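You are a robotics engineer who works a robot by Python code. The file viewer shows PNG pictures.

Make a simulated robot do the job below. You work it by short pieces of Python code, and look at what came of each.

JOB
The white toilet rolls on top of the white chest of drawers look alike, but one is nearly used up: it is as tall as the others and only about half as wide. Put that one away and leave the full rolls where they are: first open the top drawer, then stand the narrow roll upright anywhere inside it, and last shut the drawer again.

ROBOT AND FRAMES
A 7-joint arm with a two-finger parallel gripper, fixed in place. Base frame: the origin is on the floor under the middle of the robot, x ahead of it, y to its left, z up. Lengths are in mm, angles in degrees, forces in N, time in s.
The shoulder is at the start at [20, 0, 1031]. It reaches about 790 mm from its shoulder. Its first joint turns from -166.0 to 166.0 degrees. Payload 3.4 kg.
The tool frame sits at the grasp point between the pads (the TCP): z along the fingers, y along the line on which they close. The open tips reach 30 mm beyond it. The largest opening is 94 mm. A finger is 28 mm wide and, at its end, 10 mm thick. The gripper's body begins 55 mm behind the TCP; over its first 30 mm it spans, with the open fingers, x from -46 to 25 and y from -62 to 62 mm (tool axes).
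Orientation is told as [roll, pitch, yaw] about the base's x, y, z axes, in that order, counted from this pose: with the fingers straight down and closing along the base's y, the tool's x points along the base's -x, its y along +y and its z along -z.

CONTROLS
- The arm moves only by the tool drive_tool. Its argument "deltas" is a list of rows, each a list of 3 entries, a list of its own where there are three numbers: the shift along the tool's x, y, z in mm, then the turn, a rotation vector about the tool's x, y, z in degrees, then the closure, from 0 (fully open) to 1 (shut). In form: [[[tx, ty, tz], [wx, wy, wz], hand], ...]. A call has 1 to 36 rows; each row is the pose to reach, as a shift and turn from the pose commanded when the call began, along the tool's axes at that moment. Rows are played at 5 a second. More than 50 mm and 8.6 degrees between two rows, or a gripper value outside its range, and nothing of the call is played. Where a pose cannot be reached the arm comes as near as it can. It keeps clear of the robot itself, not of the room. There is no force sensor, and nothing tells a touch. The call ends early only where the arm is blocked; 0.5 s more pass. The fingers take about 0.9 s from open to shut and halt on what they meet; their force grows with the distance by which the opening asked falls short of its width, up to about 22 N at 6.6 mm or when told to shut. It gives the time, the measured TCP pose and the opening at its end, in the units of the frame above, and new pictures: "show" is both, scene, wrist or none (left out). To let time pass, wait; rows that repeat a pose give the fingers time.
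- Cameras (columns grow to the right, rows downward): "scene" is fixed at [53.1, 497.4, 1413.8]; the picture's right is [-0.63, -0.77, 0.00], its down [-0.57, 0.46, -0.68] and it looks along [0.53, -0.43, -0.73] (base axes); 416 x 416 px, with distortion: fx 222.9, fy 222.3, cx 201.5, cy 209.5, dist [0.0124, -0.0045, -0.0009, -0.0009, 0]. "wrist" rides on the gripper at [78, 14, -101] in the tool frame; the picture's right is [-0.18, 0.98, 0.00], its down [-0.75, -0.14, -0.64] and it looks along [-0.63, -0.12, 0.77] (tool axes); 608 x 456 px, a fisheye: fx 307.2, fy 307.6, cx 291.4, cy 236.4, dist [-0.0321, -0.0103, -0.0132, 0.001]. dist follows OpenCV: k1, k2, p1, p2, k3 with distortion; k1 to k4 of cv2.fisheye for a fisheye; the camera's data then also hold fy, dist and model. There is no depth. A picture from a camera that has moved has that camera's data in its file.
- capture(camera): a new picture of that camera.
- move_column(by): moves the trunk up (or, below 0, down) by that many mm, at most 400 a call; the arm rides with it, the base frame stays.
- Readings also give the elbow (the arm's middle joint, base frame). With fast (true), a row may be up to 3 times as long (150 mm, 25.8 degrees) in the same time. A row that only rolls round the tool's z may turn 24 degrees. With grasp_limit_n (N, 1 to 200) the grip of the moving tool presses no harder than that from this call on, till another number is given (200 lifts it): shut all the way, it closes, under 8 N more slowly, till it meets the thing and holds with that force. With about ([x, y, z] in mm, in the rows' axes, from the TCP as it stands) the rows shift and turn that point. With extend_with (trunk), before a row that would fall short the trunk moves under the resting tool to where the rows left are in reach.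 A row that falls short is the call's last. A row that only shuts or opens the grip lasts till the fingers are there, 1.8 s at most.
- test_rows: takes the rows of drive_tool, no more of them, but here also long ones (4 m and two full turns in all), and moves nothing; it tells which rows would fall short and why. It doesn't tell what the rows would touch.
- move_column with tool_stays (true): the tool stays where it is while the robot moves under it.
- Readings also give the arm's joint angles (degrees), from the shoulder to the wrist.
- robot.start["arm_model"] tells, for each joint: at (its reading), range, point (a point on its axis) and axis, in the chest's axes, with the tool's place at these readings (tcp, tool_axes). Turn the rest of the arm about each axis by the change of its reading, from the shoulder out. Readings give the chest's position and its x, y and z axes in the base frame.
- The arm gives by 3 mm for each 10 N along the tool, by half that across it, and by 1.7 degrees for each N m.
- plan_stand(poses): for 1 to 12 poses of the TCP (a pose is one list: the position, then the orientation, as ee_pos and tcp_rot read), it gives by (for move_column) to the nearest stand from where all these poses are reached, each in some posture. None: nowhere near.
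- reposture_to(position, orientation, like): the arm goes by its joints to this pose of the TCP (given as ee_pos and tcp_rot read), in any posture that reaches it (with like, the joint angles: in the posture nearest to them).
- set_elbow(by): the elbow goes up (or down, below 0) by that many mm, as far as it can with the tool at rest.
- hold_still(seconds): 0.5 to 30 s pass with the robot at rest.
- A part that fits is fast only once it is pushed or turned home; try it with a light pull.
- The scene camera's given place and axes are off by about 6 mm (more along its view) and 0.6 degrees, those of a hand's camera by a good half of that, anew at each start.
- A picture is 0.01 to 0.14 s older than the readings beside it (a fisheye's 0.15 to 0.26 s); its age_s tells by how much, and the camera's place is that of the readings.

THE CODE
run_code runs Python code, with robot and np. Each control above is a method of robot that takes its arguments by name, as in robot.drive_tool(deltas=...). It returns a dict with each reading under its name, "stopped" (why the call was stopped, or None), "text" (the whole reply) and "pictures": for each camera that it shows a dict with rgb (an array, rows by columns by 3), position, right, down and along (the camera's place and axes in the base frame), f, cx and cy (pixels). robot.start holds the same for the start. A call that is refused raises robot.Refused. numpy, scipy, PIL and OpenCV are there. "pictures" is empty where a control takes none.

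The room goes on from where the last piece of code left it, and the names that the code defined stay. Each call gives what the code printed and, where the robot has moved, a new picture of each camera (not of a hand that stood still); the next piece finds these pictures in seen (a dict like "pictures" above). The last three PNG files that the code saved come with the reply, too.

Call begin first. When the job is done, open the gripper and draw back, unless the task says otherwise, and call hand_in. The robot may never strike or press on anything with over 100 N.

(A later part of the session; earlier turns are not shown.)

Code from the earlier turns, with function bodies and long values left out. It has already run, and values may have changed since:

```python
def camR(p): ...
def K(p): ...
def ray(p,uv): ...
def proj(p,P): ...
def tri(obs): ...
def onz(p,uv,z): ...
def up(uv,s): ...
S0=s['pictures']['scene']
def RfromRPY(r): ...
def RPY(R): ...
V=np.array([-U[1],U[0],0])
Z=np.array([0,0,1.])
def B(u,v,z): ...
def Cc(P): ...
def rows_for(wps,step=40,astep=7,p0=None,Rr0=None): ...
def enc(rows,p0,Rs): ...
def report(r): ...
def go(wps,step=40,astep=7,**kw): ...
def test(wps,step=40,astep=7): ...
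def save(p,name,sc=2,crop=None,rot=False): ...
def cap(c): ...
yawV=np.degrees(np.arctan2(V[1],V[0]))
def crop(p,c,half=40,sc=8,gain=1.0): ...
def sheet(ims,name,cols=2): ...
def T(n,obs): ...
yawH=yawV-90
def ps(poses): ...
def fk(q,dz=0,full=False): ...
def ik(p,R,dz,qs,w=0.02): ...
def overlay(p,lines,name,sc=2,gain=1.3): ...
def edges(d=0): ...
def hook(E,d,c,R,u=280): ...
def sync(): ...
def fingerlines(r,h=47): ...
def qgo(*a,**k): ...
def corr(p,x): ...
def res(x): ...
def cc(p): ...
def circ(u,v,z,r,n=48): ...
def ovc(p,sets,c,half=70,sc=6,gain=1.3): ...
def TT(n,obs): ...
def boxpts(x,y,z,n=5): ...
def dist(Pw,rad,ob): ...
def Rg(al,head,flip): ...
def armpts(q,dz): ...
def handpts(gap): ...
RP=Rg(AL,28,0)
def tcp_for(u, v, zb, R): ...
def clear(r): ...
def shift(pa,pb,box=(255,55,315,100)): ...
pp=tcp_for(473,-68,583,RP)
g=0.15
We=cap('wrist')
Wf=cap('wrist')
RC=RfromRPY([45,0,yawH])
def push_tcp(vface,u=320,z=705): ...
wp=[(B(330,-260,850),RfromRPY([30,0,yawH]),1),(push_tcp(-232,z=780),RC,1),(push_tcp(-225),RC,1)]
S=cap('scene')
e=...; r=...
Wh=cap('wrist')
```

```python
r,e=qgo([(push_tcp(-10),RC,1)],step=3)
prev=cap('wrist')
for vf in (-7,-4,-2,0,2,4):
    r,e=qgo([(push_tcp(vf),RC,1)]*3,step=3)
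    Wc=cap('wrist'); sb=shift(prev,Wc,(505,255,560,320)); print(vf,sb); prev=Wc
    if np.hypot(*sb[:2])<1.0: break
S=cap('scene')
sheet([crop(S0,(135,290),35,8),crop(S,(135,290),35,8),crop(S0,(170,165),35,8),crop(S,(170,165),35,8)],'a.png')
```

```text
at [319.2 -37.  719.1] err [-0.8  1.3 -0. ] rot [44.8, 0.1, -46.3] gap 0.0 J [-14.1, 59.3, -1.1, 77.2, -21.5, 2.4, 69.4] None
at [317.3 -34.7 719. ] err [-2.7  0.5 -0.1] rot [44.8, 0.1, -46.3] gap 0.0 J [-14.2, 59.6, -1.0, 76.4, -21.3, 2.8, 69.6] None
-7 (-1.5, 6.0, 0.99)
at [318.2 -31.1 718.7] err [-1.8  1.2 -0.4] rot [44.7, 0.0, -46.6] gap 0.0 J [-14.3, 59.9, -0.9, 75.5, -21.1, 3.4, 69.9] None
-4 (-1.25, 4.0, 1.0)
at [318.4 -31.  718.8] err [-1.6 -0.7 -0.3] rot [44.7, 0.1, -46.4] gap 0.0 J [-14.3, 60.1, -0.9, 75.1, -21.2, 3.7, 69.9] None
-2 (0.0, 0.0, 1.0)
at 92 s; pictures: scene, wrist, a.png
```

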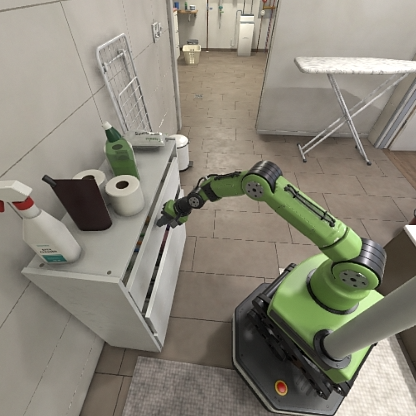

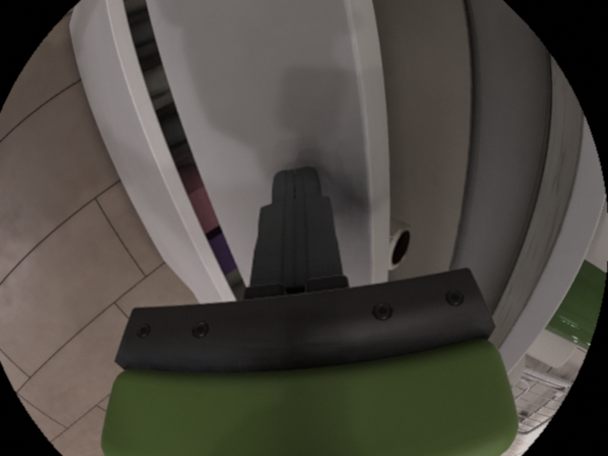

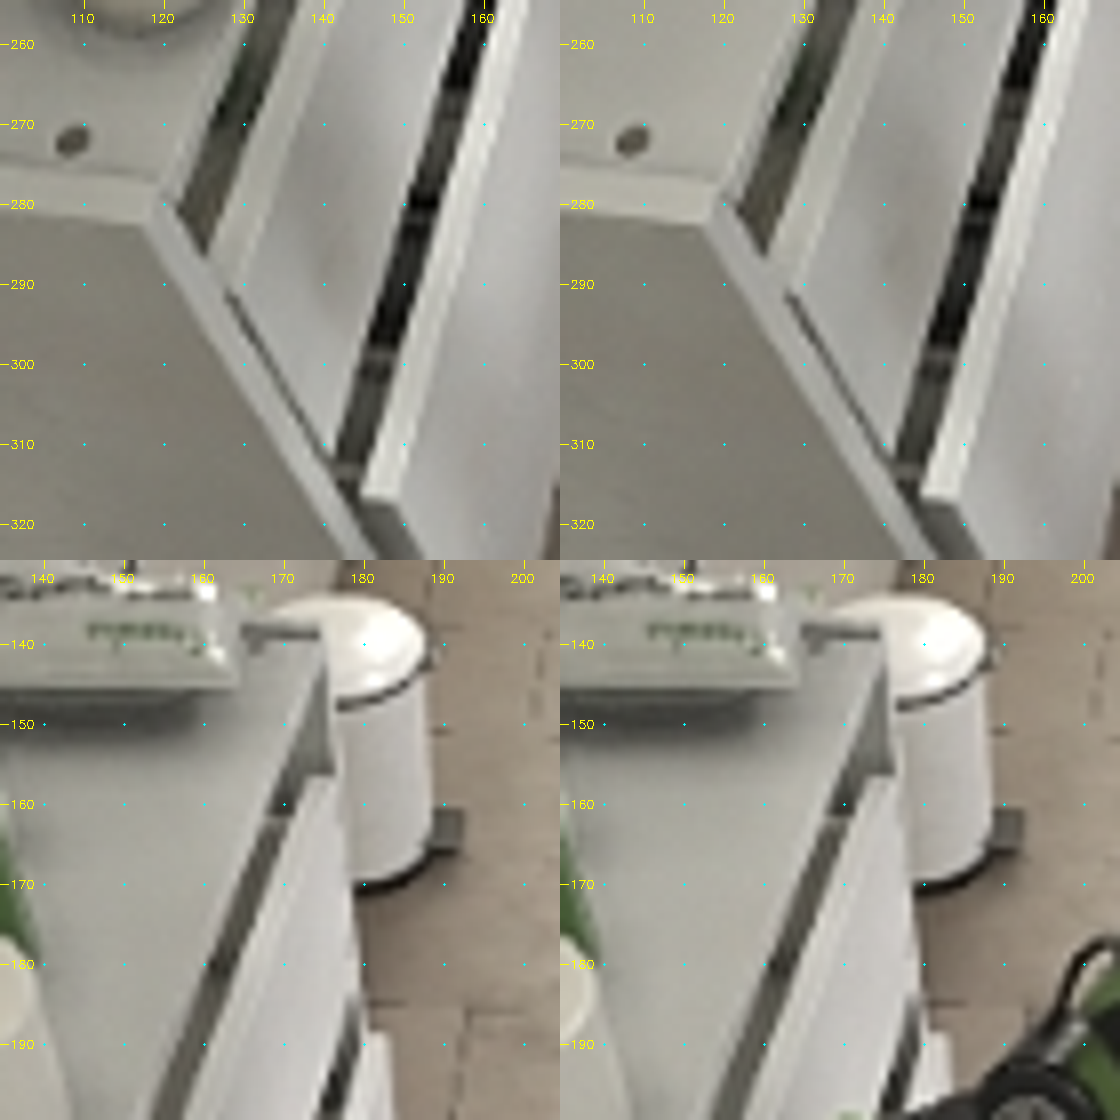

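```python
r,e=qgo([(push_tcp(-40),RC,1),(push_tcp(-110,z=790),RC,1)],step=15)
wp=[(B(380,-200,920),RfromRPY([0,-35,yawV-5]),0)]
test(wp)
r,e=qgo(wp,step=25,grasp_limit_n=200)
r=robot.hold_still(seconds=2); report(r)
Wz=cap('wrist'); save(Wz,'a.png',2)
S=cap('scene')
sheet([crop(S0,(110,230),120,3),crop(S,(110,230),120,3)],'b.png')
```

```text
at [ 319.1 -134.8  802.7] err [-0.9  3.4 -1.4] rot [44.8, 0.1, -46.4] gap 0.0 J [-8.8, 37.8, -5.1, 103.3, -28.8, 0.1, 62.6] None
every row is in reach
at [ 378.2 -198.5  919.9] err [-1.8  1.5 -0.1] rot [0.5, -34.8, 38.3] gap 93.9 J [-8.1, 27.1, -19.3, 88.0, -40.1, 32.1, -13.6] None
t 99.3 pos [524.3, 85.7, 919.6] chest [ 378.5 -198.3  919.6] rot [0.5, -34.7, 38.3] gap 93.9 J [-8.1, 27.1, -19.3, 87.9, -40.1, 32.2, -13.6] elbow [198.5, 11.7, 1161.3] trunk [-10.0, 376.0] stopped None
at 99 s; pictures: scene, wrist, a.png, b.png
```

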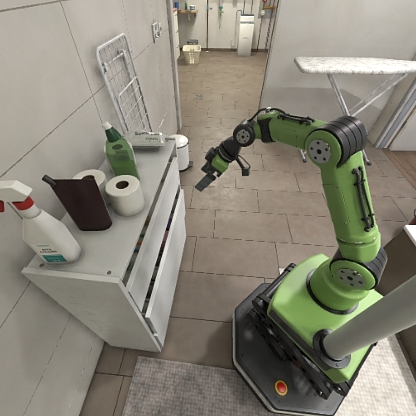

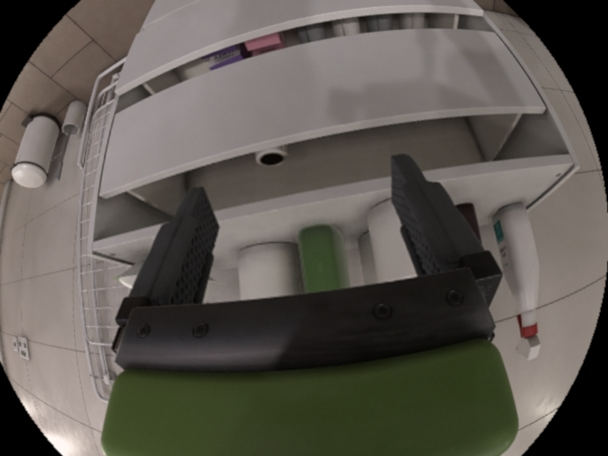

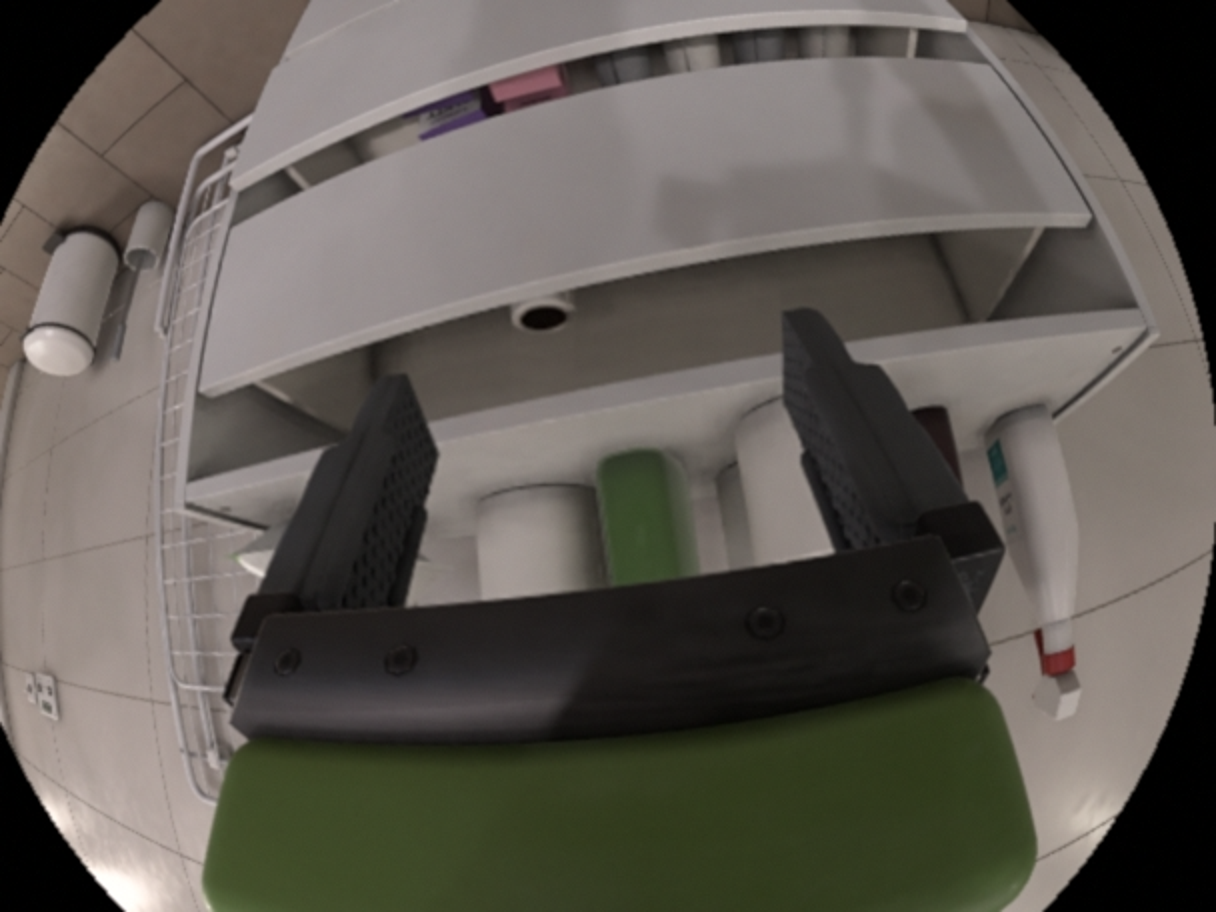

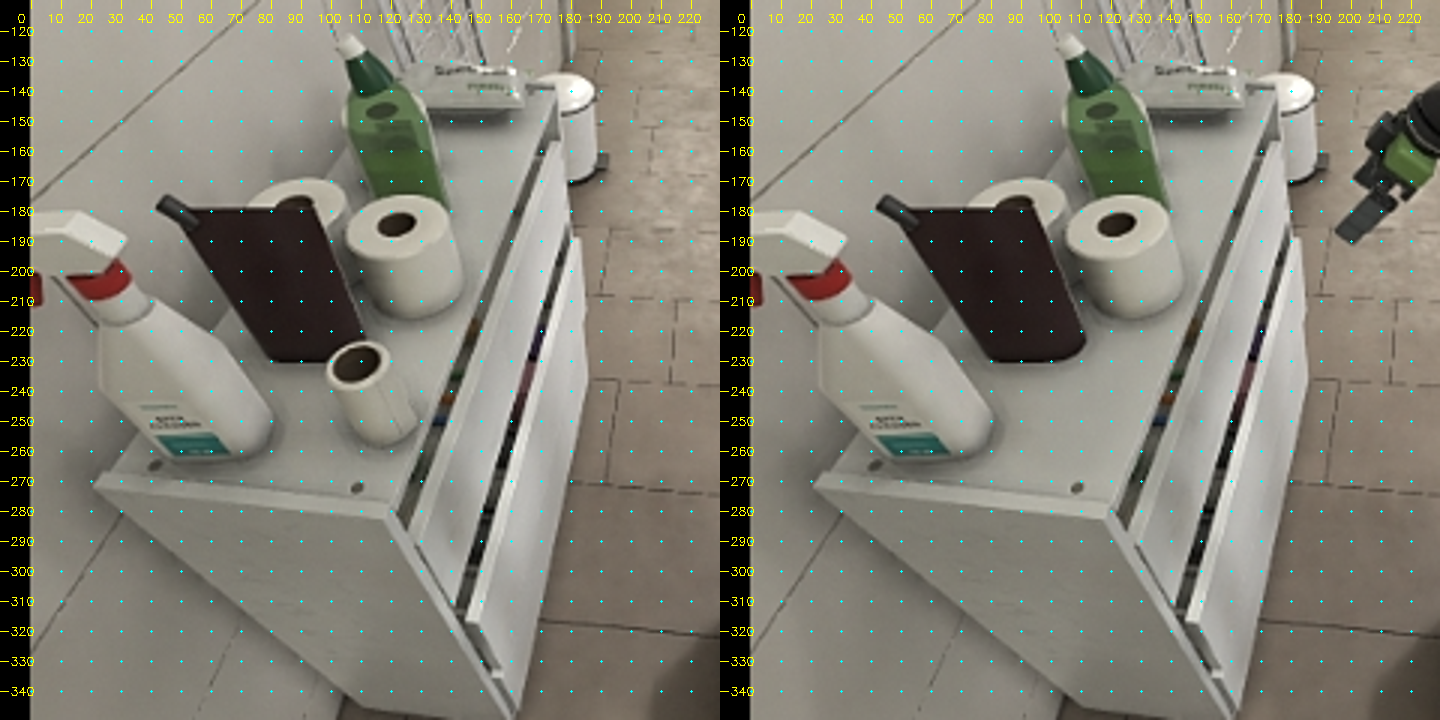

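Request:
hand_in()

```text
Handed in.
```

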